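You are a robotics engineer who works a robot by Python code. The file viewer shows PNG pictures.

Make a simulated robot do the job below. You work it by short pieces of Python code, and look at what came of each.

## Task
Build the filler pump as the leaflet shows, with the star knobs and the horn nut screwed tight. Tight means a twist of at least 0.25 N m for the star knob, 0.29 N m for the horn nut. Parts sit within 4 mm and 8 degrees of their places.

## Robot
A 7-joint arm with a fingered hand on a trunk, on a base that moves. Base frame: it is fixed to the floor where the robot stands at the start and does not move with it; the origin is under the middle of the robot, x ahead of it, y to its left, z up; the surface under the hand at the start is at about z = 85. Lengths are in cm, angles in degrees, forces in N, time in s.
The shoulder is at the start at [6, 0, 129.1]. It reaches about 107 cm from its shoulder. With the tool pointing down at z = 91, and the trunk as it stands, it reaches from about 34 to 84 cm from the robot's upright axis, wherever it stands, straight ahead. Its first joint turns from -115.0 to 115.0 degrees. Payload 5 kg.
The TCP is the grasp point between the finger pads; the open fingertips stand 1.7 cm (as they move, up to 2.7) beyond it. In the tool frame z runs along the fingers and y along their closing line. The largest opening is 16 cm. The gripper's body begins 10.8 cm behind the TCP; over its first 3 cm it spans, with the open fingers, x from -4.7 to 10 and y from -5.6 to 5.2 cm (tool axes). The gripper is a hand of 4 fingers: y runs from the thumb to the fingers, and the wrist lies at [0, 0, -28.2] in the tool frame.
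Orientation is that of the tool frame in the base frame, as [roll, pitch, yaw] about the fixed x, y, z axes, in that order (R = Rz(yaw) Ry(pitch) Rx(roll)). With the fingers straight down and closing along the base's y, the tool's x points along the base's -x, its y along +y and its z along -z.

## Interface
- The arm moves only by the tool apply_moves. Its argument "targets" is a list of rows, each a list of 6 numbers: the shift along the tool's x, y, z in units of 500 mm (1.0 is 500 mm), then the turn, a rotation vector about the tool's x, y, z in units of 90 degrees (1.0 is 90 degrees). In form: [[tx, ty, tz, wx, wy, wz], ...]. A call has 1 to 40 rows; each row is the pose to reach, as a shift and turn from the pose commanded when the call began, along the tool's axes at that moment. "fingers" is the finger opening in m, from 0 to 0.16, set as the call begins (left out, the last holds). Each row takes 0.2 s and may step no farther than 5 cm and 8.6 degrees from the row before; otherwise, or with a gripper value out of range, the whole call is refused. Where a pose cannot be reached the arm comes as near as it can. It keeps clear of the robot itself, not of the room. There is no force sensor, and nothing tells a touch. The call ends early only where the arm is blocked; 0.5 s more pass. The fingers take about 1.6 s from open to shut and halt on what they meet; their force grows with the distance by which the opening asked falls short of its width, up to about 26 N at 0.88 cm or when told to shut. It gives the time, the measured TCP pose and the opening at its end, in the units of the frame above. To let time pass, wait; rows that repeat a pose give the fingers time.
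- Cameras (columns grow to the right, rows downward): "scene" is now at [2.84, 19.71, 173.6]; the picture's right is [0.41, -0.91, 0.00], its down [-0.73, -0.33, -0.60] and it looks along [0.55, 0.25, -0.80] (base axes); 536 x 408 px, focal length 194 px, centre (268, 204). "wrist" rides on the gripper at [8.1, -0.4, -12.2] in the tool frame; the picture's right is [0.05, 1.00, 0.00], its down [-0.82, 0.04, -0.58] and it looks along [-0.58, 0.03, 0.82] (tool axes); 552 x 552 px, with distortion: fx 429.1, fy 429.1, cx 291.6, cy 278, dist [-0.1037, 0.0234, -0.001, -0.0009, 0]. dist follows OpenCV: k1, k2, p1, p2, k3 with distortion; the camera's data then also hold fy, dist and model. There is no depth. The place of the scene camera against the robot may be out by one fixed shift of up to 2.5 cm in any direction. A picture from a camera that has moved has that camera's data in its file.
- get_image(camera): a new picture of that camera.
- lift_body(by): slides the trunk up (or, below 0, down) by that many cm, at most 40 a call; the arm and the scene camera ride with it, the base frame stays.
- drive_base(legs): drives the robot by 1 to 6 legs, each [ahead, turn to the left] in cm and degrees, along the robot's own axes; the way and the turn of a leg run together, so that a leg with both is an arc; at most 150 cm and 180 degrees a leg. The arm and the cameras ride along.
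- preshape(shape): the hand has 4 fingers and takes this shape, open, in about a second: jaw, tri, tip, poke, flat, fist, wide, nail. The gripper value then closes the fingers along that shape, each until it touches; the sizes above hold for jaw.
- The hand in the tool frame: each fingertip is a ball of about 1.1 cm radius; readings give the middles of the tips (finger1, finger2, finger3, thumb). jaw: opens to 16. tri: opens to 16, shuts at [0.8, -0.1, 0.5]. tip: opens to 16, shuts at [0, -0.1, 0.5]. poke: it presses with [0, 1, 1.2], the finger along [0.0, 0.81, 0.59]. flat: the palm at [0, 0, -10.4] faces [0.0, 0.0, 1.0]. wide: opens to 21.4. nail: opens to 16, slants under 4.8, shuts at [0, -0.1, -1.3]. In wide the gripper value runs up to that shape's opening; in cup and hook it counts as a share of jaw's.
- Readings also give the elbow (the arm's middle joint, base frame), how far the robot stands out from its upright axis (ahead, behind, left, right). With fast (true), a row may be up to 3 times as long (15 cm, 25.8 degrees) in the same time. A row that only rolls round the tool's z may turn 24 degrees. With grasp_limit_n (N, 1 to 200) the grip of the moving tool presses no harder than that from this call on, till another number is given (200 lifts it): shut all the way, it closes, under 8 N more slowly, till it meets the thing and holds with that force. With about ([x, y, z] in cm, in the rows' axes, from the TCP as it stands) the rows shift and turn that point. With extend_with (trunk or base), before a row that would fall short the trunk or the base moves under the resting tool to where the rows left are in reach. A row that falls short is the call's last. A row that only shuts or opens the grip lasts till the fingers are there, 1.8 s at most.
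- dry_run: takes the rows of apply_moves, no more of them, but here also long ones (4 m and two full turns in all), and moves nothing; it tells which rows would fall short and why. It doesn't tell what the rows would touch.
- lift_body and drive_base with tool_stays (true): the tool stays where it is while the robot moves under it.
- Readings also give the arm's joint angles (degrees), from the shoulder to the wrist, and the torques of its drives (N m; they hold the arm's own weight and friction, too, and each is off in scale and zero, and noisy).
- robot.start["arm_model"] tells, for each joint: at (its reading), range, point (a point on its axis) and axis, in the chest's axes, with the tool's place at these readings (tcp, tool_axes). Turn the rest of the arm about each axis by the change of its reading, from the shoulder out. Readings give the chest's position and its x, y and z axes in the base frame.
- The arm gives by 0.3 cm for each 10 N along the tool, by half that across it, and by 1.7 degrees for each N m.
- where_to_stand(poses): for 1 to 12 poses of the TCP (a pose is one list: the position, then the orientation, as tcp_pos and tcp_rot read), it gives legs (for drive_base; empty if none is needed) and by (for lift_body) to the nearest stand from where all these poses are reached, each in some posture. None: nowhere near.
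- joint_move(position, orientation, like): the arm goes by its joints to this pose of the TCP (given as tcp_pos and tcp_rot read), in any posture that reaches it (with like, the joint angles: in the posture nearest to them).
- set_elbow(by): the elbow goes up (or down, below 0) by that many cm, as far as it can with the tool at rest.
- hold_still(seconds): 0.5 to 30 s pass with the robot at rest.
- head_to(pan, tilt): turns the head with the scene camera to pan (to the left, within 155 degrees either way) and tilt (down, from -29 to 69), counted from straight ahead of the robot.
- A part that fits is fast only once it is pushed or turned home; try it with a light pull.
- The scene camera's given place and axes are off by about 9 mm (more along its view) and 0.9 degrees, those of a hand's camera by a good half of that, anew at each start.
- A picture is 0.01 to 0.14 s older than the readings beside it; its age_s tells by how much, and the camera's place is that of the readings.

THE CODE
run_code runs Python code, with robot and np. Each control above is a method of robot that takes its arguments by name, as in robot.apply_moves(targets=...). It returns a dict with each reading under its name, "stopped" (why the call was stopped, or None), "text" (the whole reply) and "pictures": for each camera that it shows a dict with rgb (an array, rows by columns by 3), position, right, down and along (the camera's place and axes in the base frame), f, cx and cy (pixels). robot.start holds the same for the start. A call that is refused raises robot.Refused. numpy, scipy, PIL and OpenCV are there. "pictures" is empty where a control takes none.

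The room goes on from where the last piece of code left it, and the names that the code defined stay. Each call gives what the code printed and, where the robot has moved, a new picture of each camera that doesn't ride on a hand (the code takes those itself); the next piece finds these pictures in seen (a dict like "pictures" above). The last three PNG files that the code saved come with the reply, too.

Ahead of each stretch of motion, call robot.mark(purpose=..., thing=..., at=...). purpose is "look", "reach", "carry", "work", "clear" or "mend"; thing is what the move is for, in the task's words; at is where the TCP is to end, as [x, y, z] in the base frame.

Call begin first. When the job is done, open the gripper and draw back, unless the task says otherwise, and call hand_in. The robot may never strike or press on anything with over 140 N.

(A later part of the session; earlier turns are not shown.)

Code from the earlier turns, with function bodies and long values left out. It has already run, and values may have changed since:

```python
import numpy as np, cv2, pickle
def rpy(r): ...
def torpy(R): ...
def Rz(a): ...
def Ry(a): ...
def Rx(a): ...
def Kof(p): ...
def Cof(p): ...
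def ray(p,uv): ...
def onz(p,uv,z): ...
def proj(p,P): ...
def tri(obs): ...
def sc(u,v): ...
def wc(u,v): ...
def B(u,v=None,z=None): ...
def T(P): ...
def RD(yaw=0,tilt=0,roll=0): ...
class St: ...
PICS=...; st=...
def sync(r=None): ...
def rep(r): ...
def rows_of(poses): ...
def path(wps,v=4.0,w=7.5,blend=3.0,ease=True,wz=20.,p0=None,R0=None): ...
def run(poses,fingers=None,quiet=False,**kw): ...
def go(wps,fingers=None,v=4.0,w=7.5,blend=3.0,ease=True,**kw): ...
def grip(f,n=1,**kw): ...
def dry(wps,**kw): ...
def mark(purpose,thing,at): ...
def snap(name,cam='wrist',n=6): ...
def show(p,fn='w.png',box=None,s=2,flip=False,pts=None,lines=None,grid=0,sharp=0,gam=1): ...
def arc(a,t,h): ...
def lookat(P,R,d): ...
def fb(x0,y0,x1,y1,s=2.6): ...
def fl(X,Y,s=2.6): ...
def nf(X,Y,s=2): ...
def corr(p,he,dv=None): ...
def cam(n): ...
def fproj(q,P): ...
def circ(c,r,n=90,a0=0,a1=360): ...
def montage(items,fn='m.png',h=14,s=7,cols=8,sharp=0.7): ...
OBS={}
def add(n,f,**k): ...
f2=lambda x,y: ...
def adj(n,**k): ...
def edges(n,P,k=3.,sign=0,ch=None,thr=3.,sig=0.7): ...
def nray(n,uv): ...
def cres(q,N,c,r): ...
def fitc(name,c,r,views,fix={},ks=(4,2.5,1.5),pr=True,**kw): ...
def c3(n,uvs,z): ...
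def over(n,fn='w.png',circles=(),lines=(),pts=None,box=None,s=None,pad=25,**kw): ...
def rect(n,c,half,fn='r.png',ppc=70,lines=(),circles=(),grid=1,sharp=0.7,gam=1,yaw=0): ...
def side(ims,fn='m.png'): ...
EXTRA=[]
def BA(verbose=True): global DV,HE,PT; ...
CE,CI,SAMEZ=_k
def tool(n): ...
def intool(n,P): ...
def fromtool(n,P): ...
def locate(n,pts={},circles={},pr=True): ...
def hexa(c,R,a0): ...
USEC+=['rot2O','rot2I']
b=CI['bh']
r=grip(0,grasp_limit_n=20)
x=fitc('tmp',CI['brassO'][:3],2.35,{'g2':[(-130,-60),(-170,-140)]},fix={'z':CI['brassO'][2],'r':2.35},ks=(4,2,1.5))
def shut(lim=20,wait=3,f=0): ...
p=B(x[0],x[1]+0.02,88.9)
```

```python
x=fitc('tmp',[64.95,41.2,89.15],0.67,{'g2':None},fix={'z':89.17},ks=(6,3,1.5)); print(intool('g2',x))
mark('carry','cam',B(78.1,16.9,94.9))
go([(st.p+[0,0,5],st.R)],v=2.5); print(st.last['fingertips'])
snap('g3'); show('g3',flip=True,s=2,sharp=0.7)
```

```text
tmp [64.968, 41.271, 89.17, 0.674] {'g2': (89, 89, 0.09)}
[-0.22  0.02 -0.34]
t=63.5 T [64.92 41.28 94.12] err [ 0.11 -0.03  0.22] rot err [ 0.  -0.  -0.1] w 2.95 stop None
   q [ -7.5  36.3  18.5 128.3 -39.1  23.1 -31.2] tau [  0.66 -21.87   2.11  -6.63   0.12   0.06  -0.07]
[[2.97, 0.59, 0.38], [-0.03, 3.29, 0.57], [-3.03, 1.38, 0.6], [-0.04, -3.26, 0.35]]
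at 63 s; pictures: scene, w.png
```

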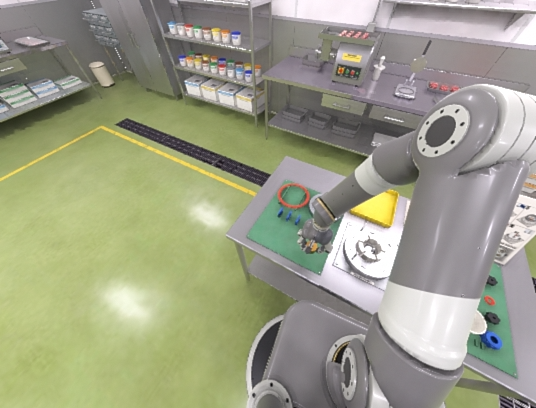

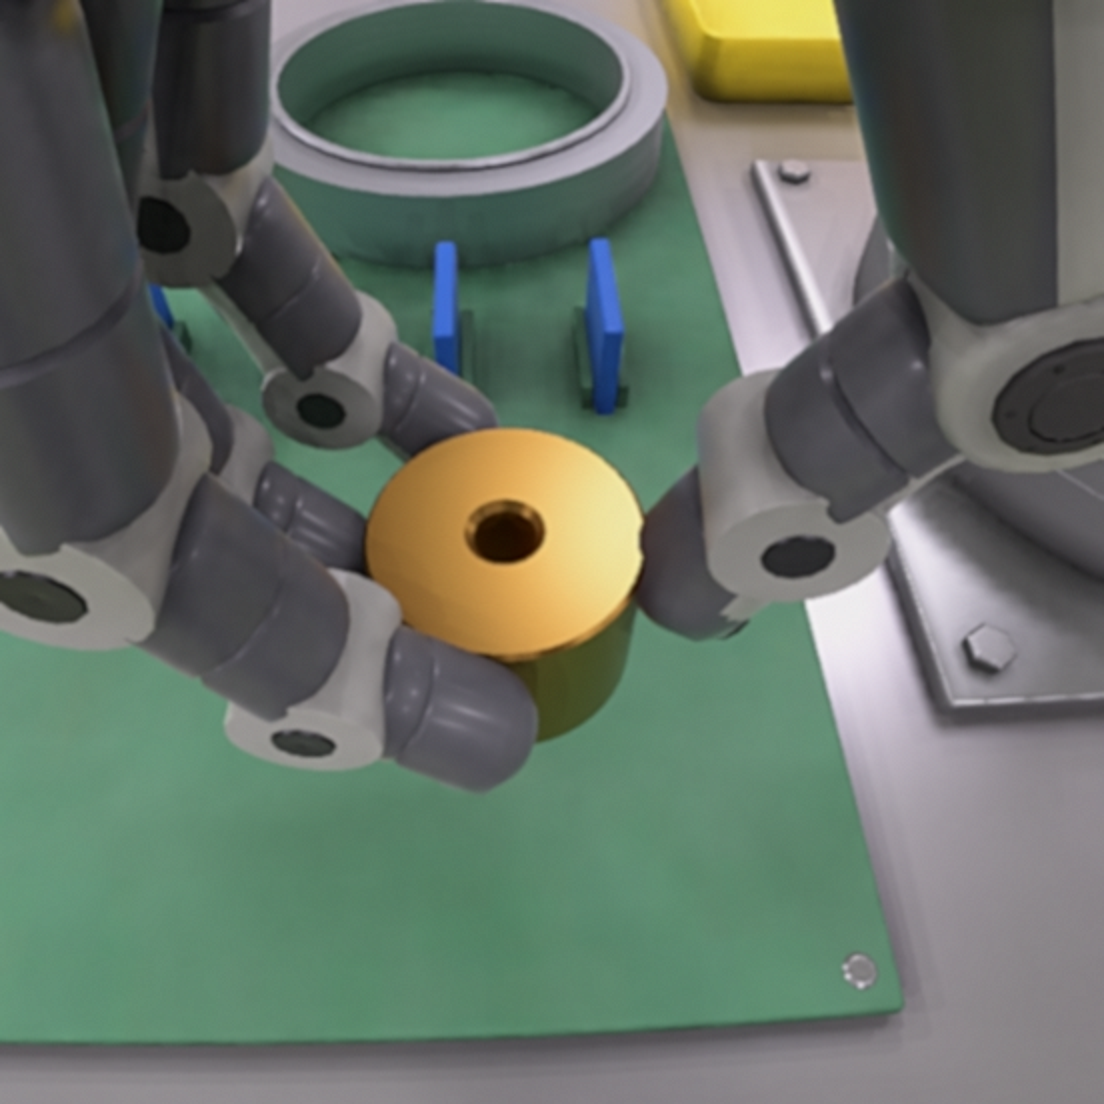

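```python
x=fitc('tmp',fromtool('g3',[-0.22,0.1,-0.3]),0.67,{'g3':None},fix={'r':0.673},ks=(3,1.5)); print(intool('g3',x))
x=fitc('tmp',x[:3],2.35,{'g3':[(-70,70),(-170,-120)]},fix={'r':2.35},ks=(3,1.5)); print(intool('g3',x))
xb=fitc('tmp2',x[:3]-[0,0,3.51],2.39,{'g3':[(-170,-120)]},fix={'r':2.39,'z':x[2]-3.51},ks=(4,2)); print(intool('g3',xb))
off=intool('g3',x)*[1,1,0]; Rp=RD(-15); pp=B(PT['pin'][0],PT['pin'][1],96.7)-Rp@off
go([(B(67,38,101),RD(-7)),(pp+[0,0,4.5],Rp),(pp,Rp)],blend=3)
snap('p4'); print(st.last['fingertips']); show('p4',flip=True,s=2.6,sharp=0.7)
```

```text
tmp [64.983, 41.34, 94.355, 0.673] {'g3': (89, 89, 0.13)}
[-0.2   0.09 -0.32]
tmp [65.037, 41.324, 94.287, 2.35] {'g3': (44, 44, 0.14)}
[-0.26  0.08 -0.25]
tmp2 [64.997, 41.279, 90.777, 2.39] {'g3': (12, 12, 0.04)}
[-0.23  0.03  3.26]
t=66.1 T [78.15 16.82 96.72] err [ 0.31 -0.04  0.02] rot err [-0.34 -0.12 -0.  ] w 2.83 stop None
   q [ 27.1  38.7  20.  114.9 -34.6  35.4 -67.7] tau [ -0.37 -25.66   3.44  -7.94  -0.14  -0.01   0.06]
[[3.07, 0.55, 0.62], [-0.03, 3.29, 0.57], [-3.03, 1.38, 0.6], [-0.04, -3.26, 0.35]]
at 66 s; pictures: scene, w.png
```

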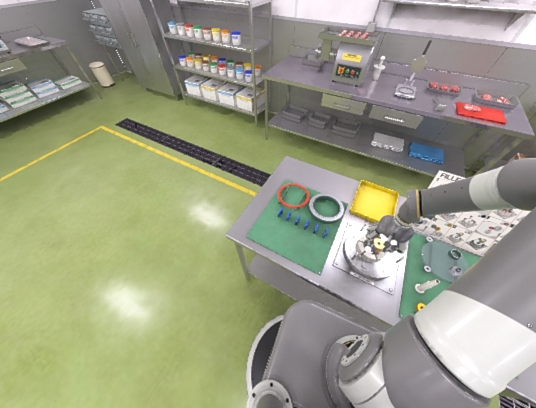

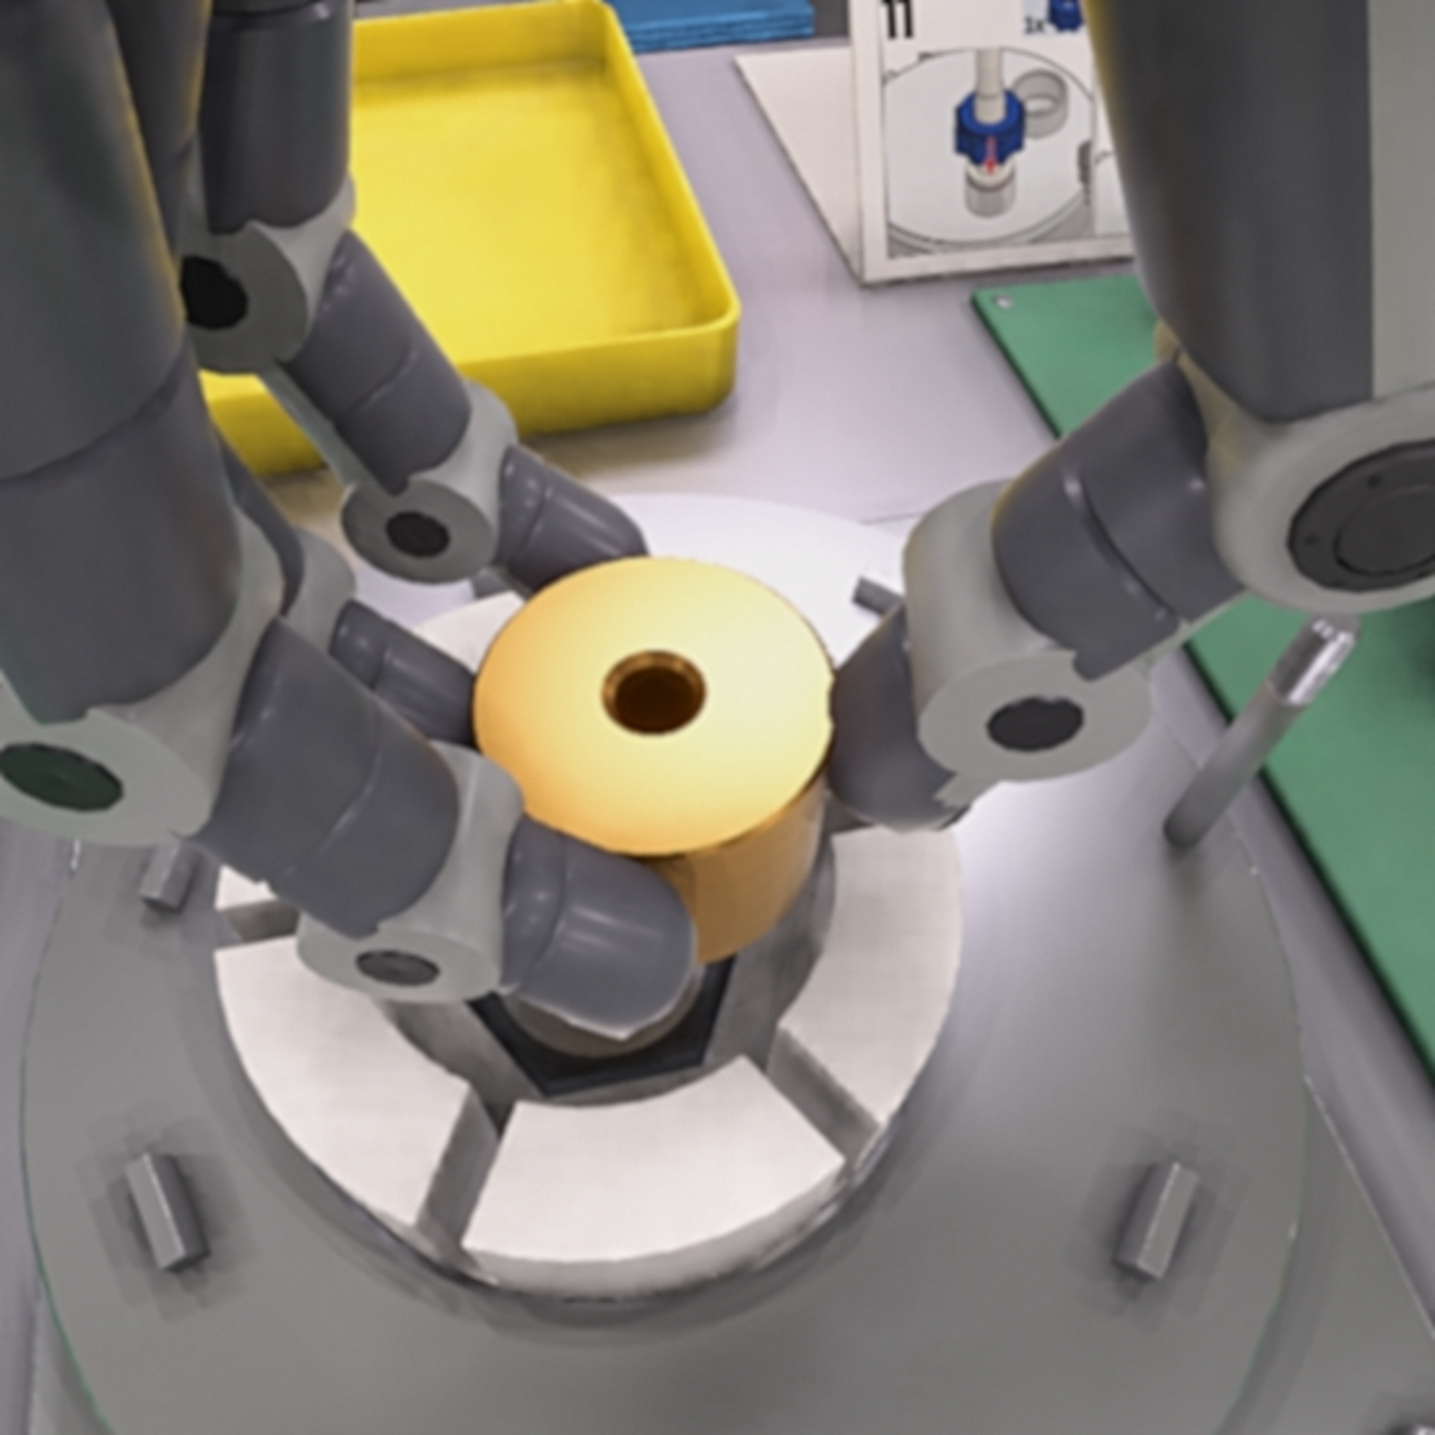

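```python
locate('p4',circles={'rot2O':[(-180,-80),(100,145)],'rot2I':[(130,200),(215,260)]})
x=fitc('tmp',fromtool('p4',[-0.22,0.1,-0.3]),0.673,{'p4':None},fix={'r':0.673},ks=(3,1.5)); print(intool('p4',x))
x2=fitc('tmp3',x[:3],2.35,{'p4':[(-80,60),(-190,-130)]},fix={'r':2.35},ks=(3,1.5)); print(intool('p4',x2))
xb=fitc('tmp2',x[:3]-[0,0,3.51],2.39,{'p4':[(-170,-130)]},fix={'r':2.39,'z':x[2]-3.51},ks=(4,2)); print(intool('p4',xb),PT['pin'],tool('p4')[0])
over('p4','w.png',['tmp','tmp2','tmp3','rot2O','rot2I'])
```

```text
dv p4 [ 0.07  0.01 -0.12 -0.01 -0.01 -0.  ]
tmp [78.232, 16.972, 96.953, 0.673] {'p4': (89, 89, 0.13)}
[-0.17  0.12 -0.33]
tmp3 [78.254, 16.907, 96.952, 2.35] {'p4': (38, 50, 0.31)}
[-0.21  0.06 -0.33]
tmp2 [78.222, 16.953, 93.443, 2.39] {'p4': (9, 10, 0.18)}
[-0.15  0.11  3.18] [78.12 16.87 91.77] [78.04 16.9  96.63]
at 66 s; pictures: w.png
```

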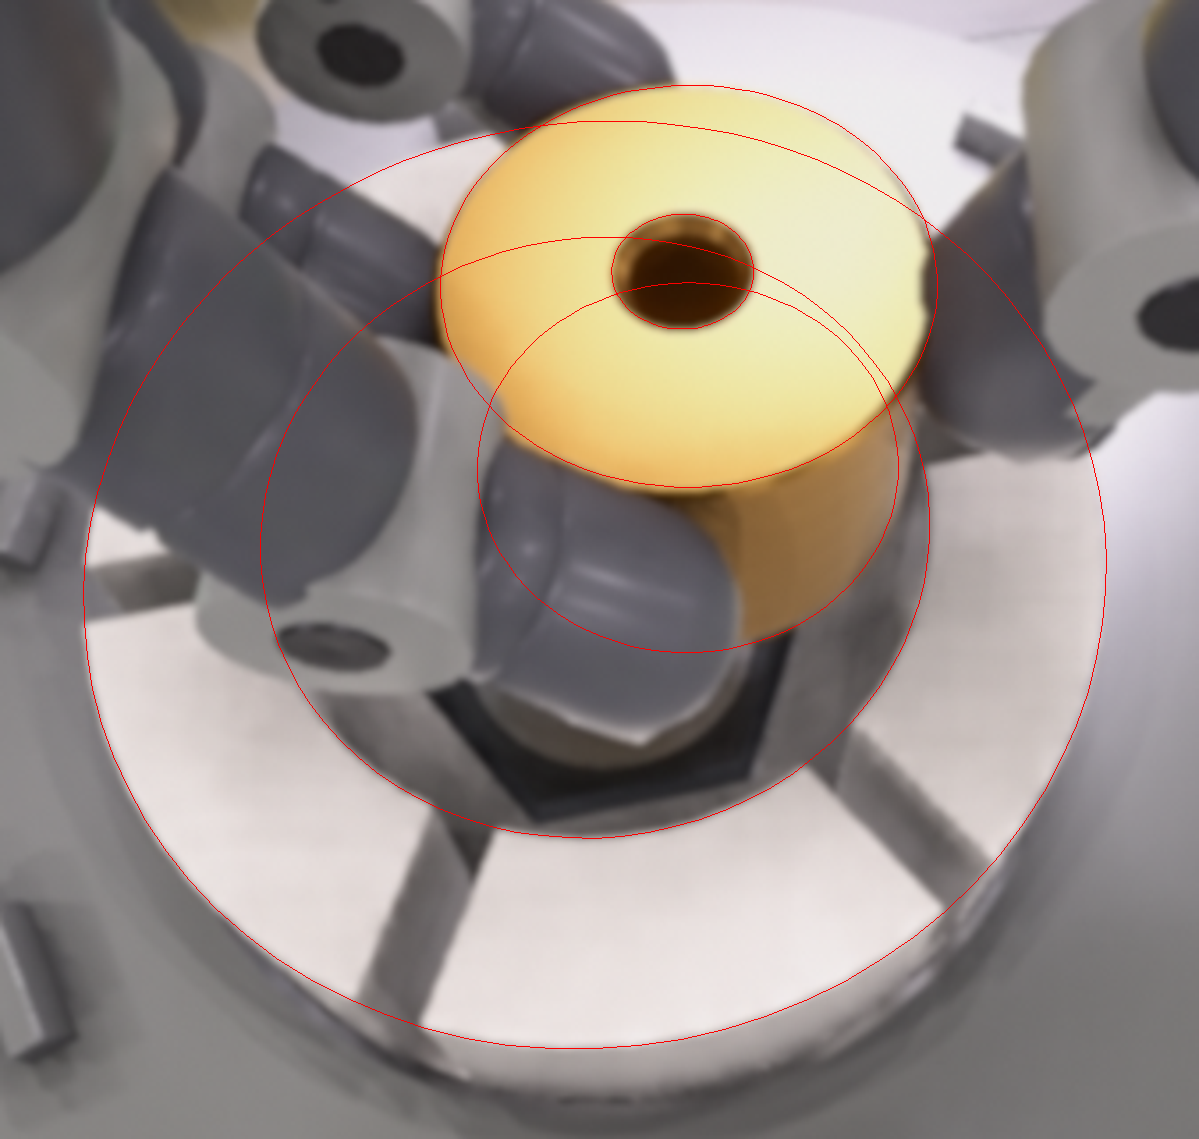

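```python
p=st.p+B(-0.12,-0.08,0)
r=run([(p+[0,0,-z],Rp) for z in (0.3,0.7,1.15,1.55,1.85,2.1)]); print(r['fingertips'])
snap('p5')
locate('p5',circles={'rot2O':[(-180,-110),(110,145)],'rot2I':[(170,200),(215,250)]})
x=fitc('tmp',fromtool('p5',[-0.22,0.1,-0.3]),0.673,{'p5':None},fix={'r':0.673},ks=(3,1.5)); print(intool('p5',x))
over('p5','w.png',['tmp','rot2O','rot2I'])
```

```text
t=67.7 T [77.93 16.66 94.74] err [ 0.2  -0.11  0.14] rot err [-0.29  0.08  0.  ] w 2.92 stop None
   q [ 26.3  40.9  18.8 114.7 -35.1  33.1 -66.3] tau [  0.99 -21.34   1.98  -5.93   0.13   0.46  -0.03]
[[2.93, 0.6, 0.51], [-0.03, 3.29, 0.57], [-3.03, 1.38, 0.6], [-0.04, -3.26, 0.35]]
dv p5 [-0.02  0.02 -0.13 -0.01 -0.01  0.  ]
tmp [78.006, 16.951, 95.066, 0.673] {'p5': (89, 89, 0.1)}
[-0.19  0.15 -0.32]
at 68 s; pictures: scene, w.png
```

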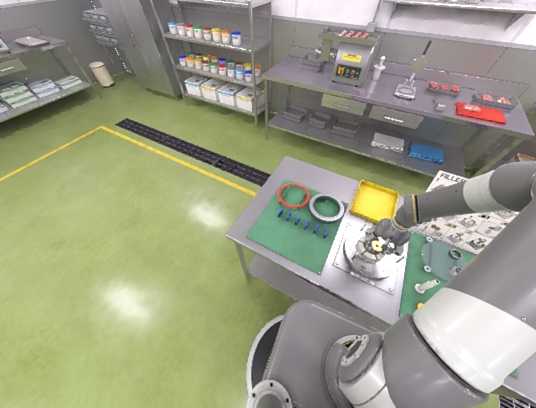

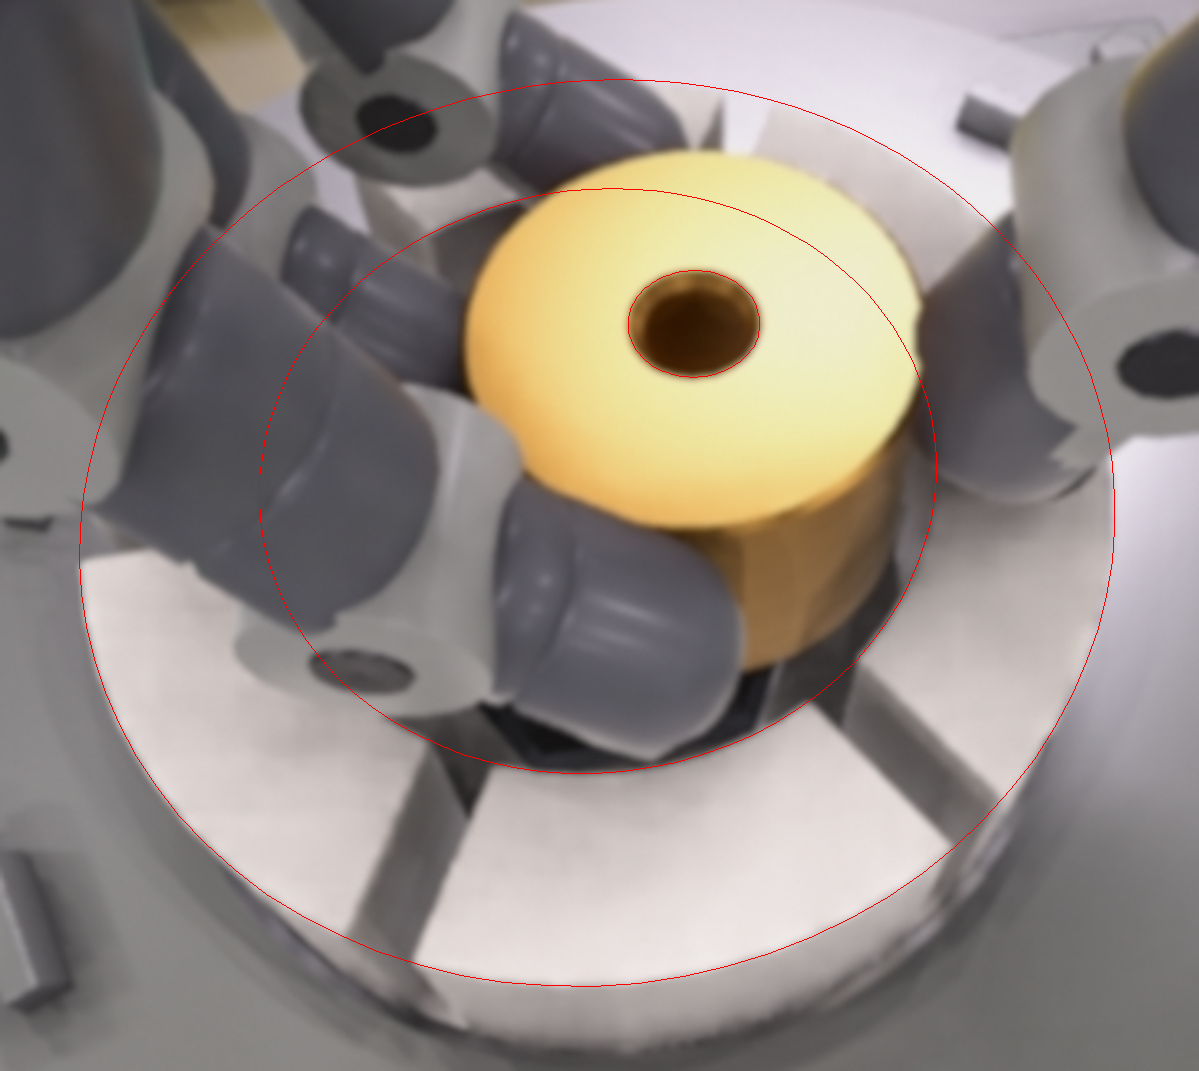

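```python
r=run([(st.p+B(0.05,-0.04,0.05),st.R)]*3,fingers=0,grasp_limit_n=1); print(r['fingertips'])
snap('p6'); show('p6',flip=True,s=2,sharp=0.7)
```

```text
t=68.7 T [77.9  16.63 94.78] err [ 0.13 -0.11  0.13] rot err [-0.29  0.08  0.  ] w 2.9 stop None
   q [ 26.3  40.8  18.8 114.8 -35.1  33.1 -66.3] tau [  0.81 -22.19   1.62  -4.97  -0.05   0.55   0.13]
[[3.04, 0.76, 0.61], [0.01, 3.57, 0.7], [-3.01, 1.58, 0.77], [0.07, -3.14, 0.41]]
at 69 s; pictures: scene, w.png
```

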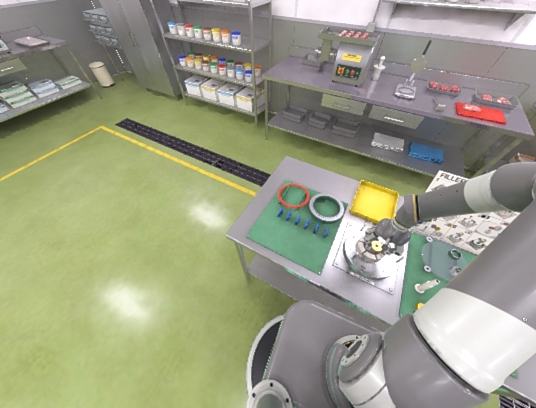

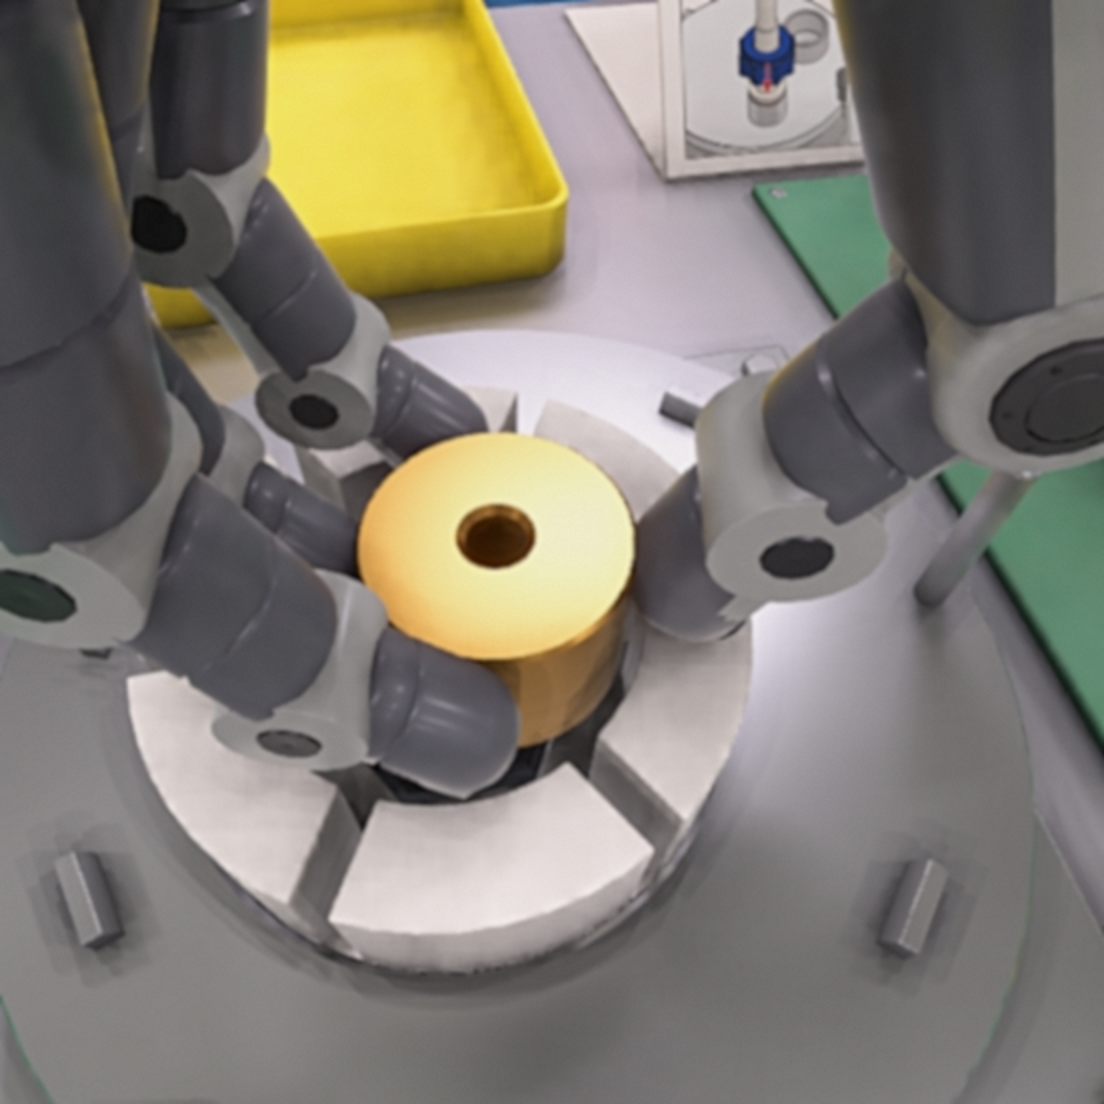

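```python
mark('clear','cam',st.p+[0,0,6])
r=run([(st.p+[0,0,0.12],st.R)]*3,fingers=6.0,grasp_limit_n=200); print(r['fingertips'])
snap('p7'); show('p7',flip=True,s=2,sharp=0.7)
```

```text
t=69.8 T [77.8  16.6  94.98] err [ 0.03 -0.14  0.21] rot err [ 0.1  -0.03  0.  ] w 6.78 stop None
   q [ 26.8  40.9  19.1 114.8 -34.9  33.1 -66.8] tau [ -0.96 -22.08   3.    -6.11   0.14  -0.16  -0.04]
[[3.05, 3.49, 0.59], [0.06, 4.67, 0.62], [-3.01, 3.75, 0.66], [0.03, -5.21, 0.44]]
at 70 s; pictures: scene, w.png
```

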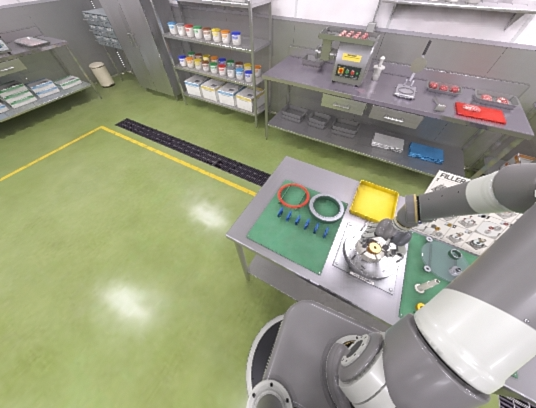

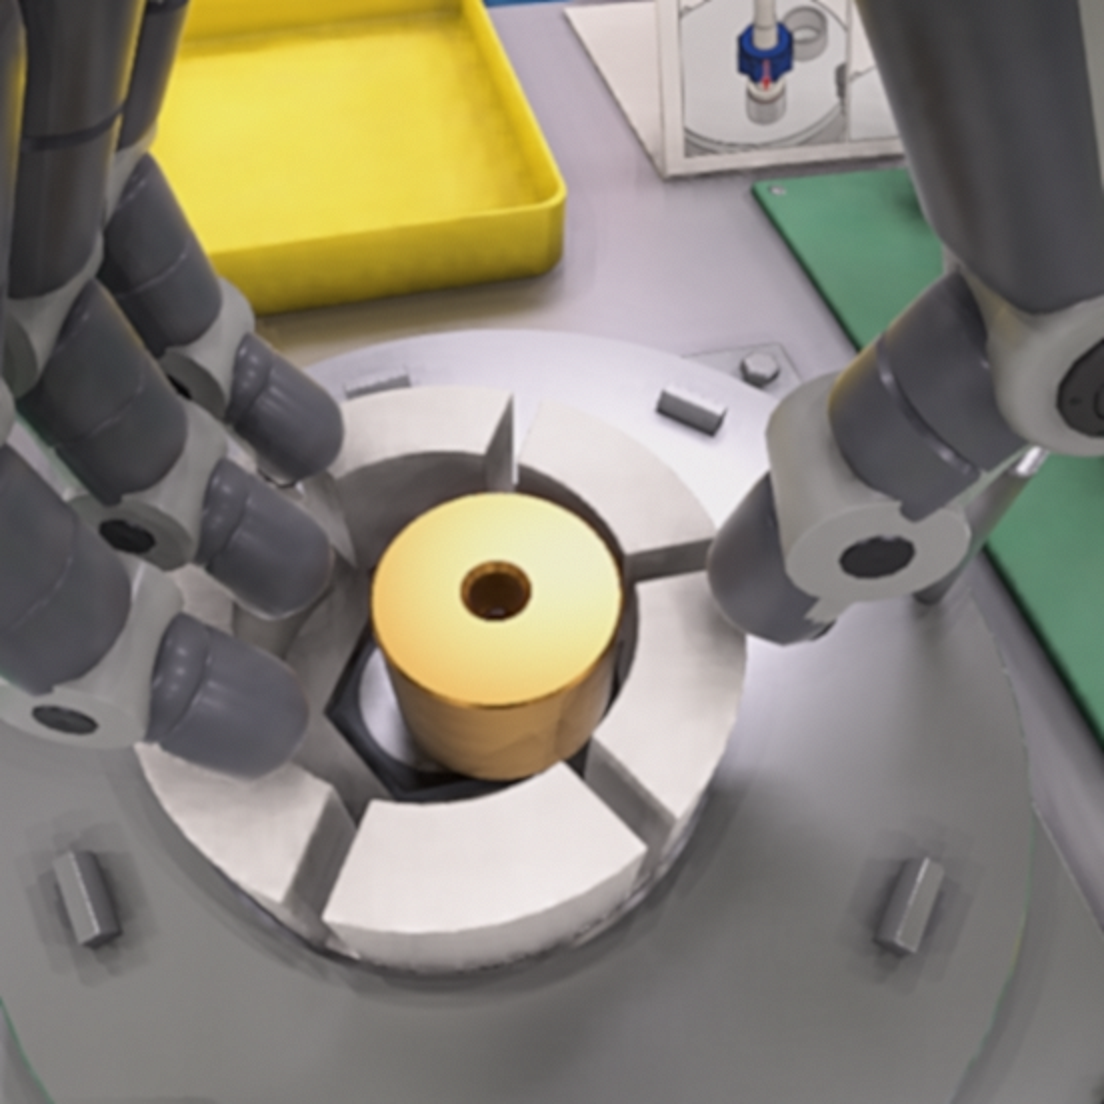

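```python
locate('p7',circles={'rot2O':[(-180,-110),(130,160),(-20,10),(-70,-40)],'rot2I':[(170,200),(215,250),(-20,15),(-75,-40)]})
x=fitc('camh',[78.1,16.87,93.0],0.673,{'p7':None},fix={'r':0.673},ks=(5,3,1.5))
x=fitc('camO',x[:3],2.35,{'p7':None},fix={'r':2.35},ks=(3,1.5))
side([rect('p7',[78.1,18,93.03],6.5,None,58),rect('w7',[78.1,18,93.03],6.5,None,58)],'a.png')
ims=[rect(n,[78.5,v,89.1],8,None,48) for n,v in (('w5',59),('w6',59),('w5',44),('w8',44))]
side(ims[:2],'b.png');side(ims[2:],'c.png')
```

```text
dv p7 [ 0.12  0.02 -0.05 -0.    0.   -0.  ]
camh [78.149, 16.886, 92.977, 0.673] {'p7': (89, 89, 0.05)}
camO [78.116, 16.883, 93.034, 2.35] {'p7': (89, 89, 0.2)}
at 70 s; pictures: a.png, b.png, c.png
```

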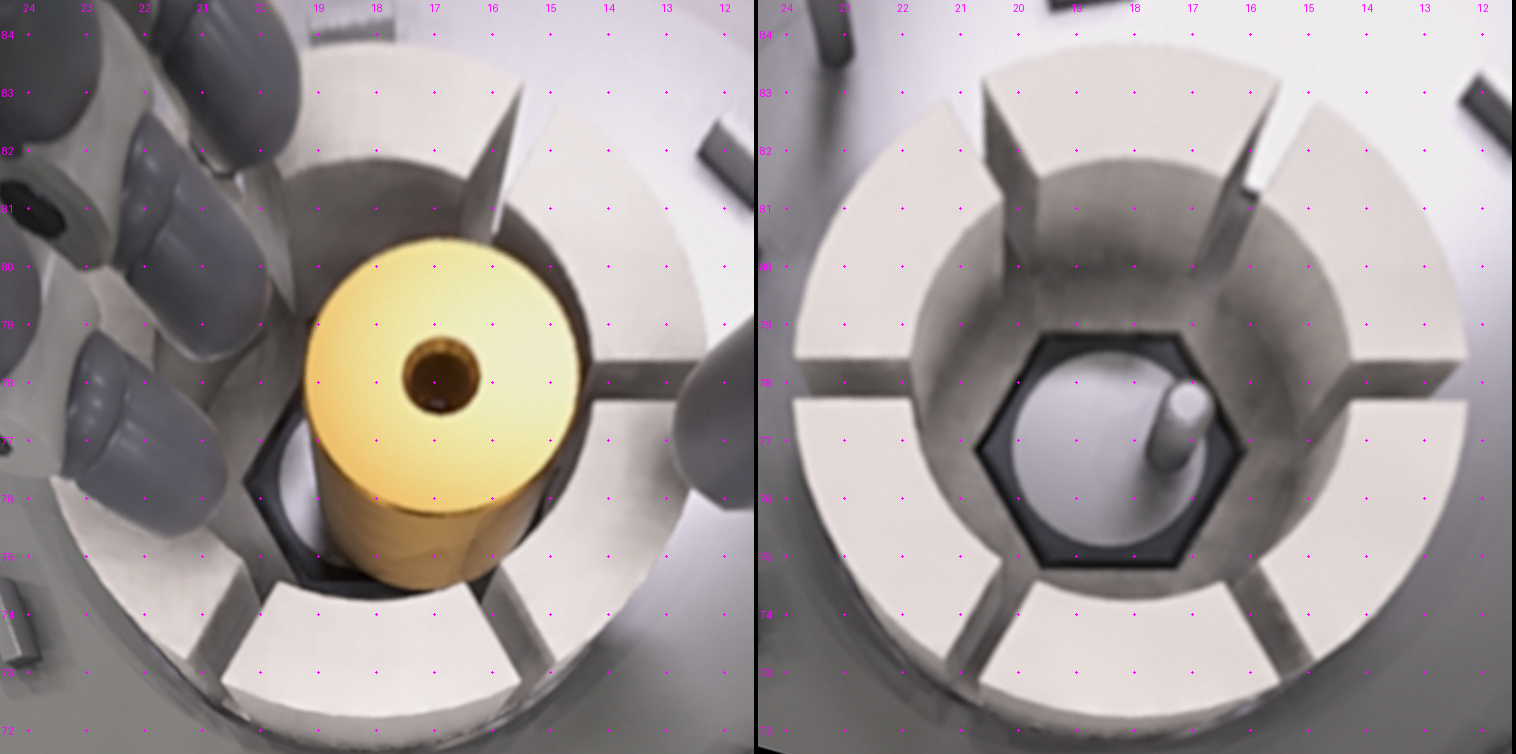

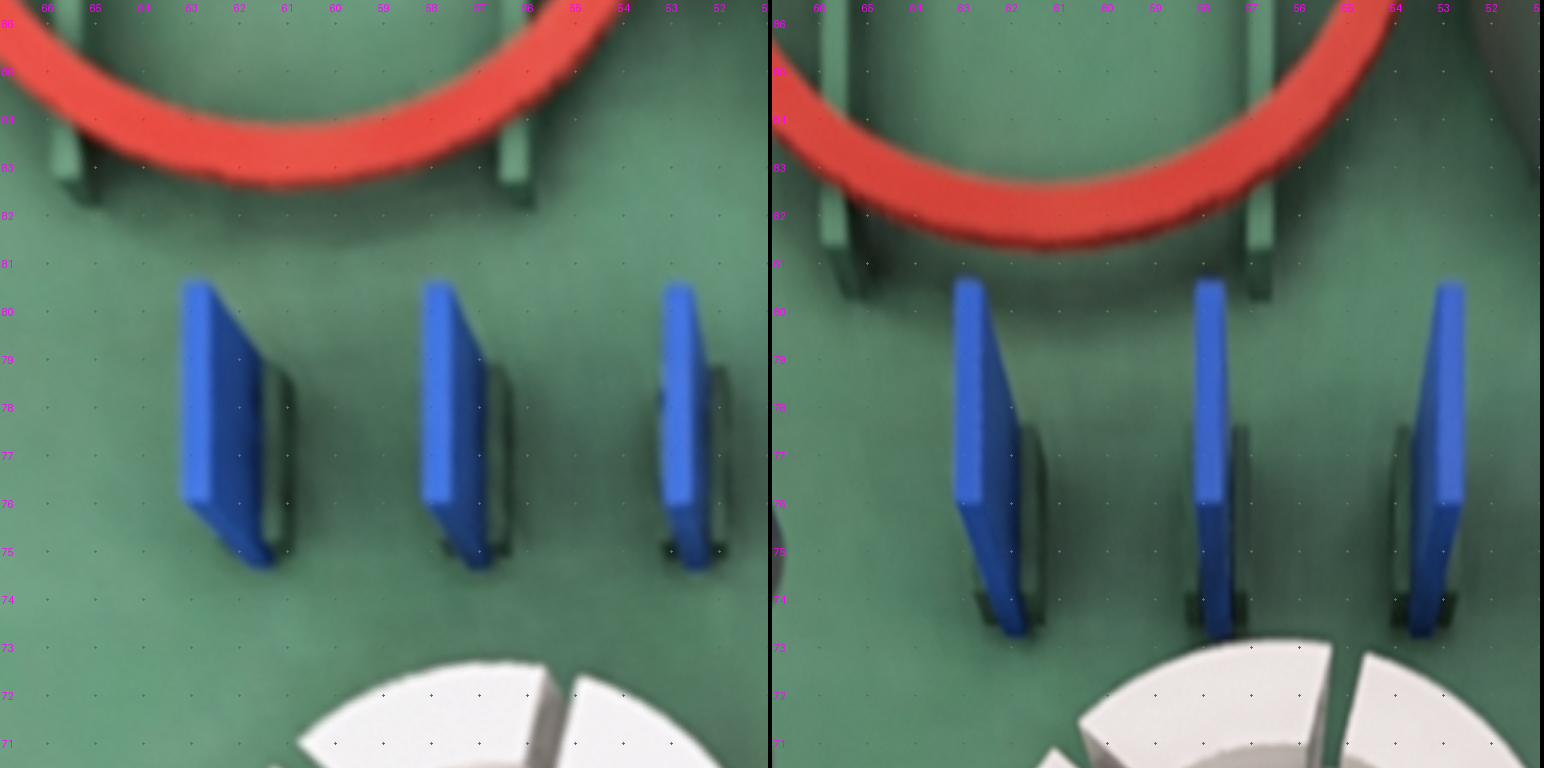

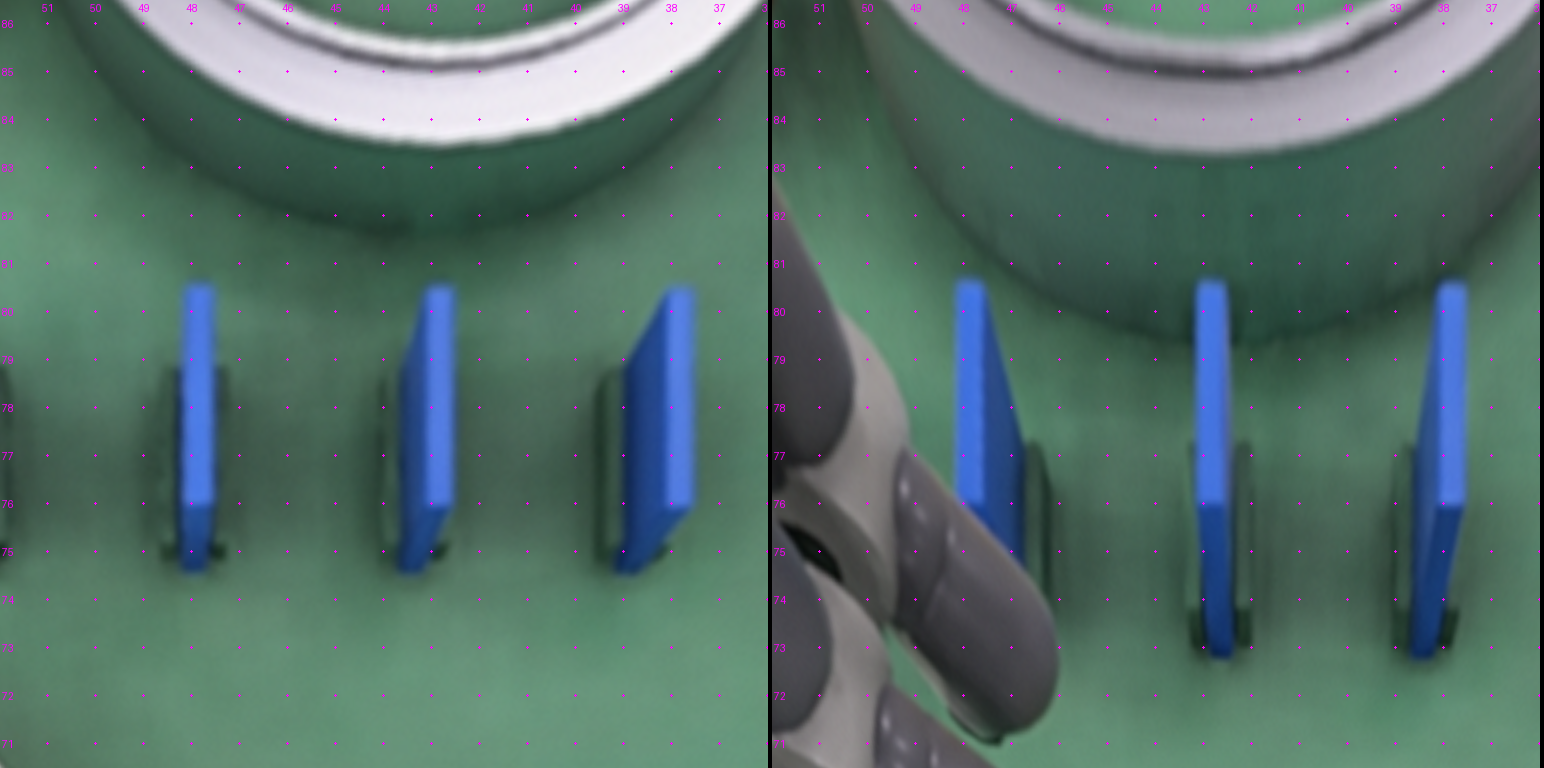

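```python
mark('reach','vane',B(78.3,62.9,89))
go([(st.p+[0,0,4],st.R),(B(78,24,103),RD(-12))],v=3.5)
r=robot.preshape(shape='tip'); rep(r); print(r['fingertips'])
go([(B(78.3,55,101),RD(0)),(B(78.3,62.87,94),RD(0))],fingers=2.0); print(st.last['fingertips'])
snap('v1'); show('v1',flip=True,s=2.6,sharp=0.7)
```

```text
t=71.9 T [ 78.06  23.83 103.07] err [ 0.06 -0.17  0.07] rot err [-0.34 -0.13 -0.2 ] w 6.17 stop None
   q [ 22.7  31.5  24.8 115.3 -33.   43.5 -67.6] tau [  0.17 -20.     2.91  -7.86  -0.01   0.09  -0.2 ]
t=72.8 T [ 78.07  23.83 103.03] err [ 0.07 -0.17  0.03] rot err [-0.22 -0.06 -0.2 ] w 15.98 stop None
   q [ 22.8  31.6  24.9 115.3 -32.9  43.5 -67.7] tau [ -0.27 -19.86   3.12  -8.37  -0.07  -0.19  -0.04]
[[2.99, 11.7, -0.93], [0.0, 9.06, 0.71], [-2.99, 11.64, -0.83], [0.0, -8.96, 0.66]]
t=75.7 T [78.5  62.75 93.96] err [ 0.2  -0.12 -0.04] rot err [-0.   0.  -0.1] w 2.06 stop None
   q [-19.7  58.1  24.2  80.9 -42.9  54.8 -45.9] tau [  0.59 -30.04   4.89  -8.89   0.22  -0.16  -0.05]
[[2.99, 12.21, -1.28], [0.05, 1.18, 0.32], [-2.96, 12.31, -1.33], [-0.02, -2.07, 0.21]]
at 76 s; pictures: scene, w.png
```

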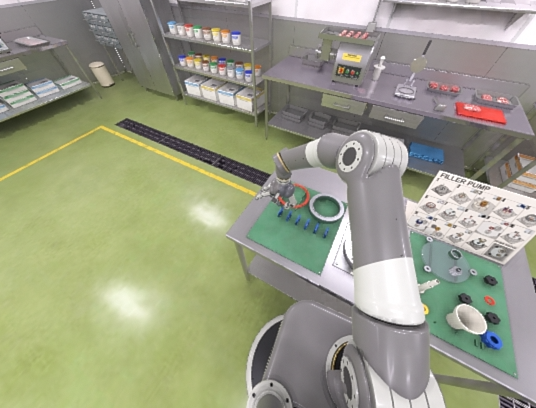

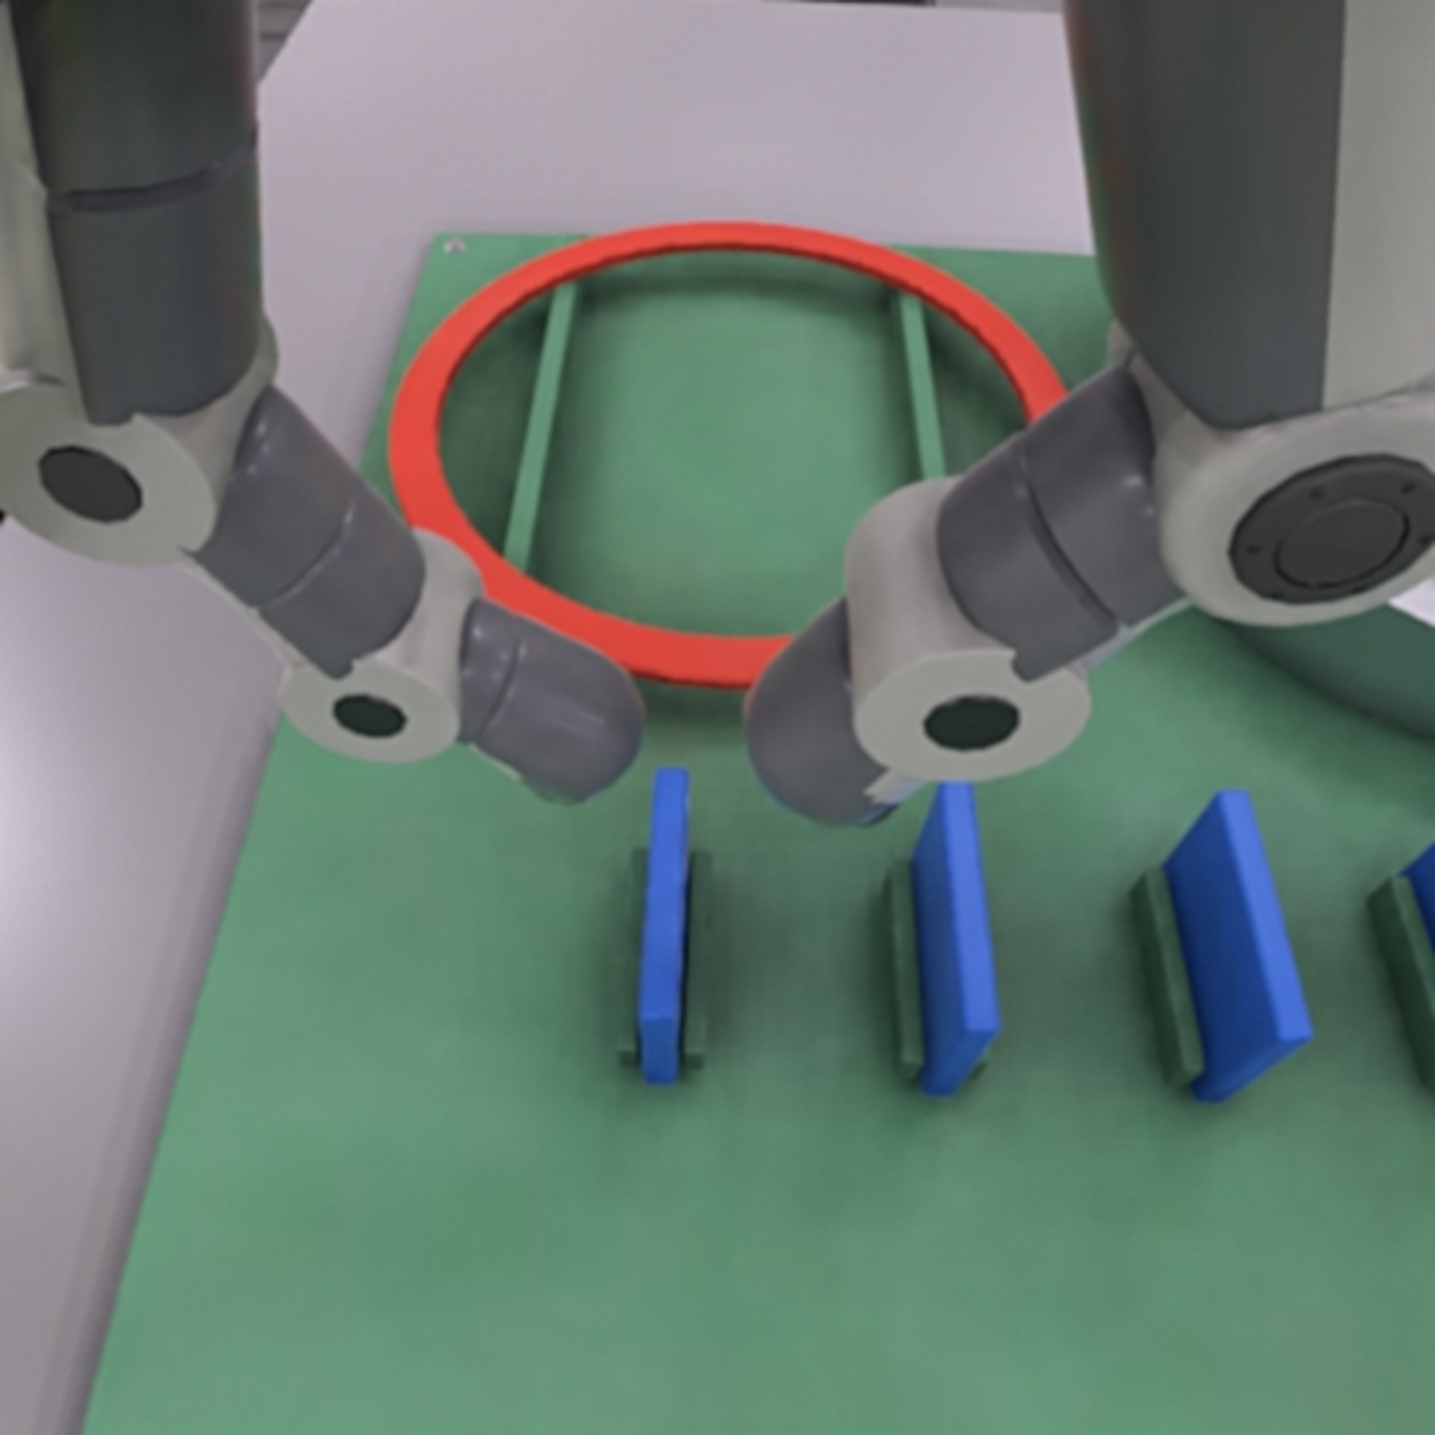

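```python
helpers6=r'''
def onx(n,uv,x):
    "pixel -> point in the tool frame on the plane x=const"
    q=cam(n); t,R=tool(n); o=(q['position']-t)@R; d=ray(q,uv)[0]@R
    return o+d*(x-o[0])/d[0]
def ontz(n,uv,z):
    q=cam(n); t,R=tool(n); o=(q['position']-t)@R; d=ray(q,uv)[0]@R
    return o+d*(z-o[2])/d[2]
def ball(n,c,r=1.1):
    q=cam(n); c=fromtool(n,c); d=c-q['position']; d/=np.linalg.norm(d); a=np.cross(d,[0,0,1.]);a/=np.linalg.norm(a);b=np.cross(d,a); th=np.linspace(0,2*np.pi,40)
    return c+r*(np.outer(np.cos(th),a)+np.outer(np.sin(th),b))
'''
open('h6.py','w').write(helpers6); exec(helpers6)
for nm,a,x in [('thumb disc',(972,723),1.3),('thumb big',(1340,535),1.5),('fing disc',(370,716),1.05),('fing big',(90,484),1.15)]: print(nm,onx('v1',fl(*a),x))
print(st.last['text'])
over('v1','w.png',lines=[ball('v1',c) for c in PICS['v1']['tips'][[1,3]]],box=(130,130,460,400))
```

```text
thumb disc [ 1.3  -3.48 -1.98]
thumb big [ 1.5  -5.96 -5.29]
fing disc [ 1.05  3.37 -1.3 ]
fing big [ 1.15  5.18 -5.06]
time: 75.7
tcp_pos: [48.05, 88.27, 93.96]
tcp_rot: [-180.0, 0.0, -157.3]
gripper_width: 2.06
shape: tip
fingertips: [[2.99, 12.21, -1.28], [0.05, 1.18, 0.32], [-2.96, 12.31, -1.33], [-0.02, -2.07, 0.21]]
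joint angles: [-19.7, 58.1, 24.2, 80.9, -42.9, 54.8, -45.9]
joint torques: [0.59, -30.04, 4.89, -8.89, 0.22, -0.16, -0.05]
elbow: [41.24, 57.8, 146.39]
joints allow a turn about the tool's z of: [290.0, -130.0]
trunk travel left (down, up): [-90.1, 8.9]
robot x, y, heading: [13.73, 28.44, 28.2]
stands out: [64.9, 30.2, 51.1, 34.5]
chest position: [13.82, 28.14, 129.09]
chest axes: [[0.8827, 0.4699, -0.0001], [-0.4699, 0.8827, -0.0001], [0.0, 0.0002, 1.0]]
head pan, tilt: [24.4, 52.9]
at 76 s; pictures: w.png
```

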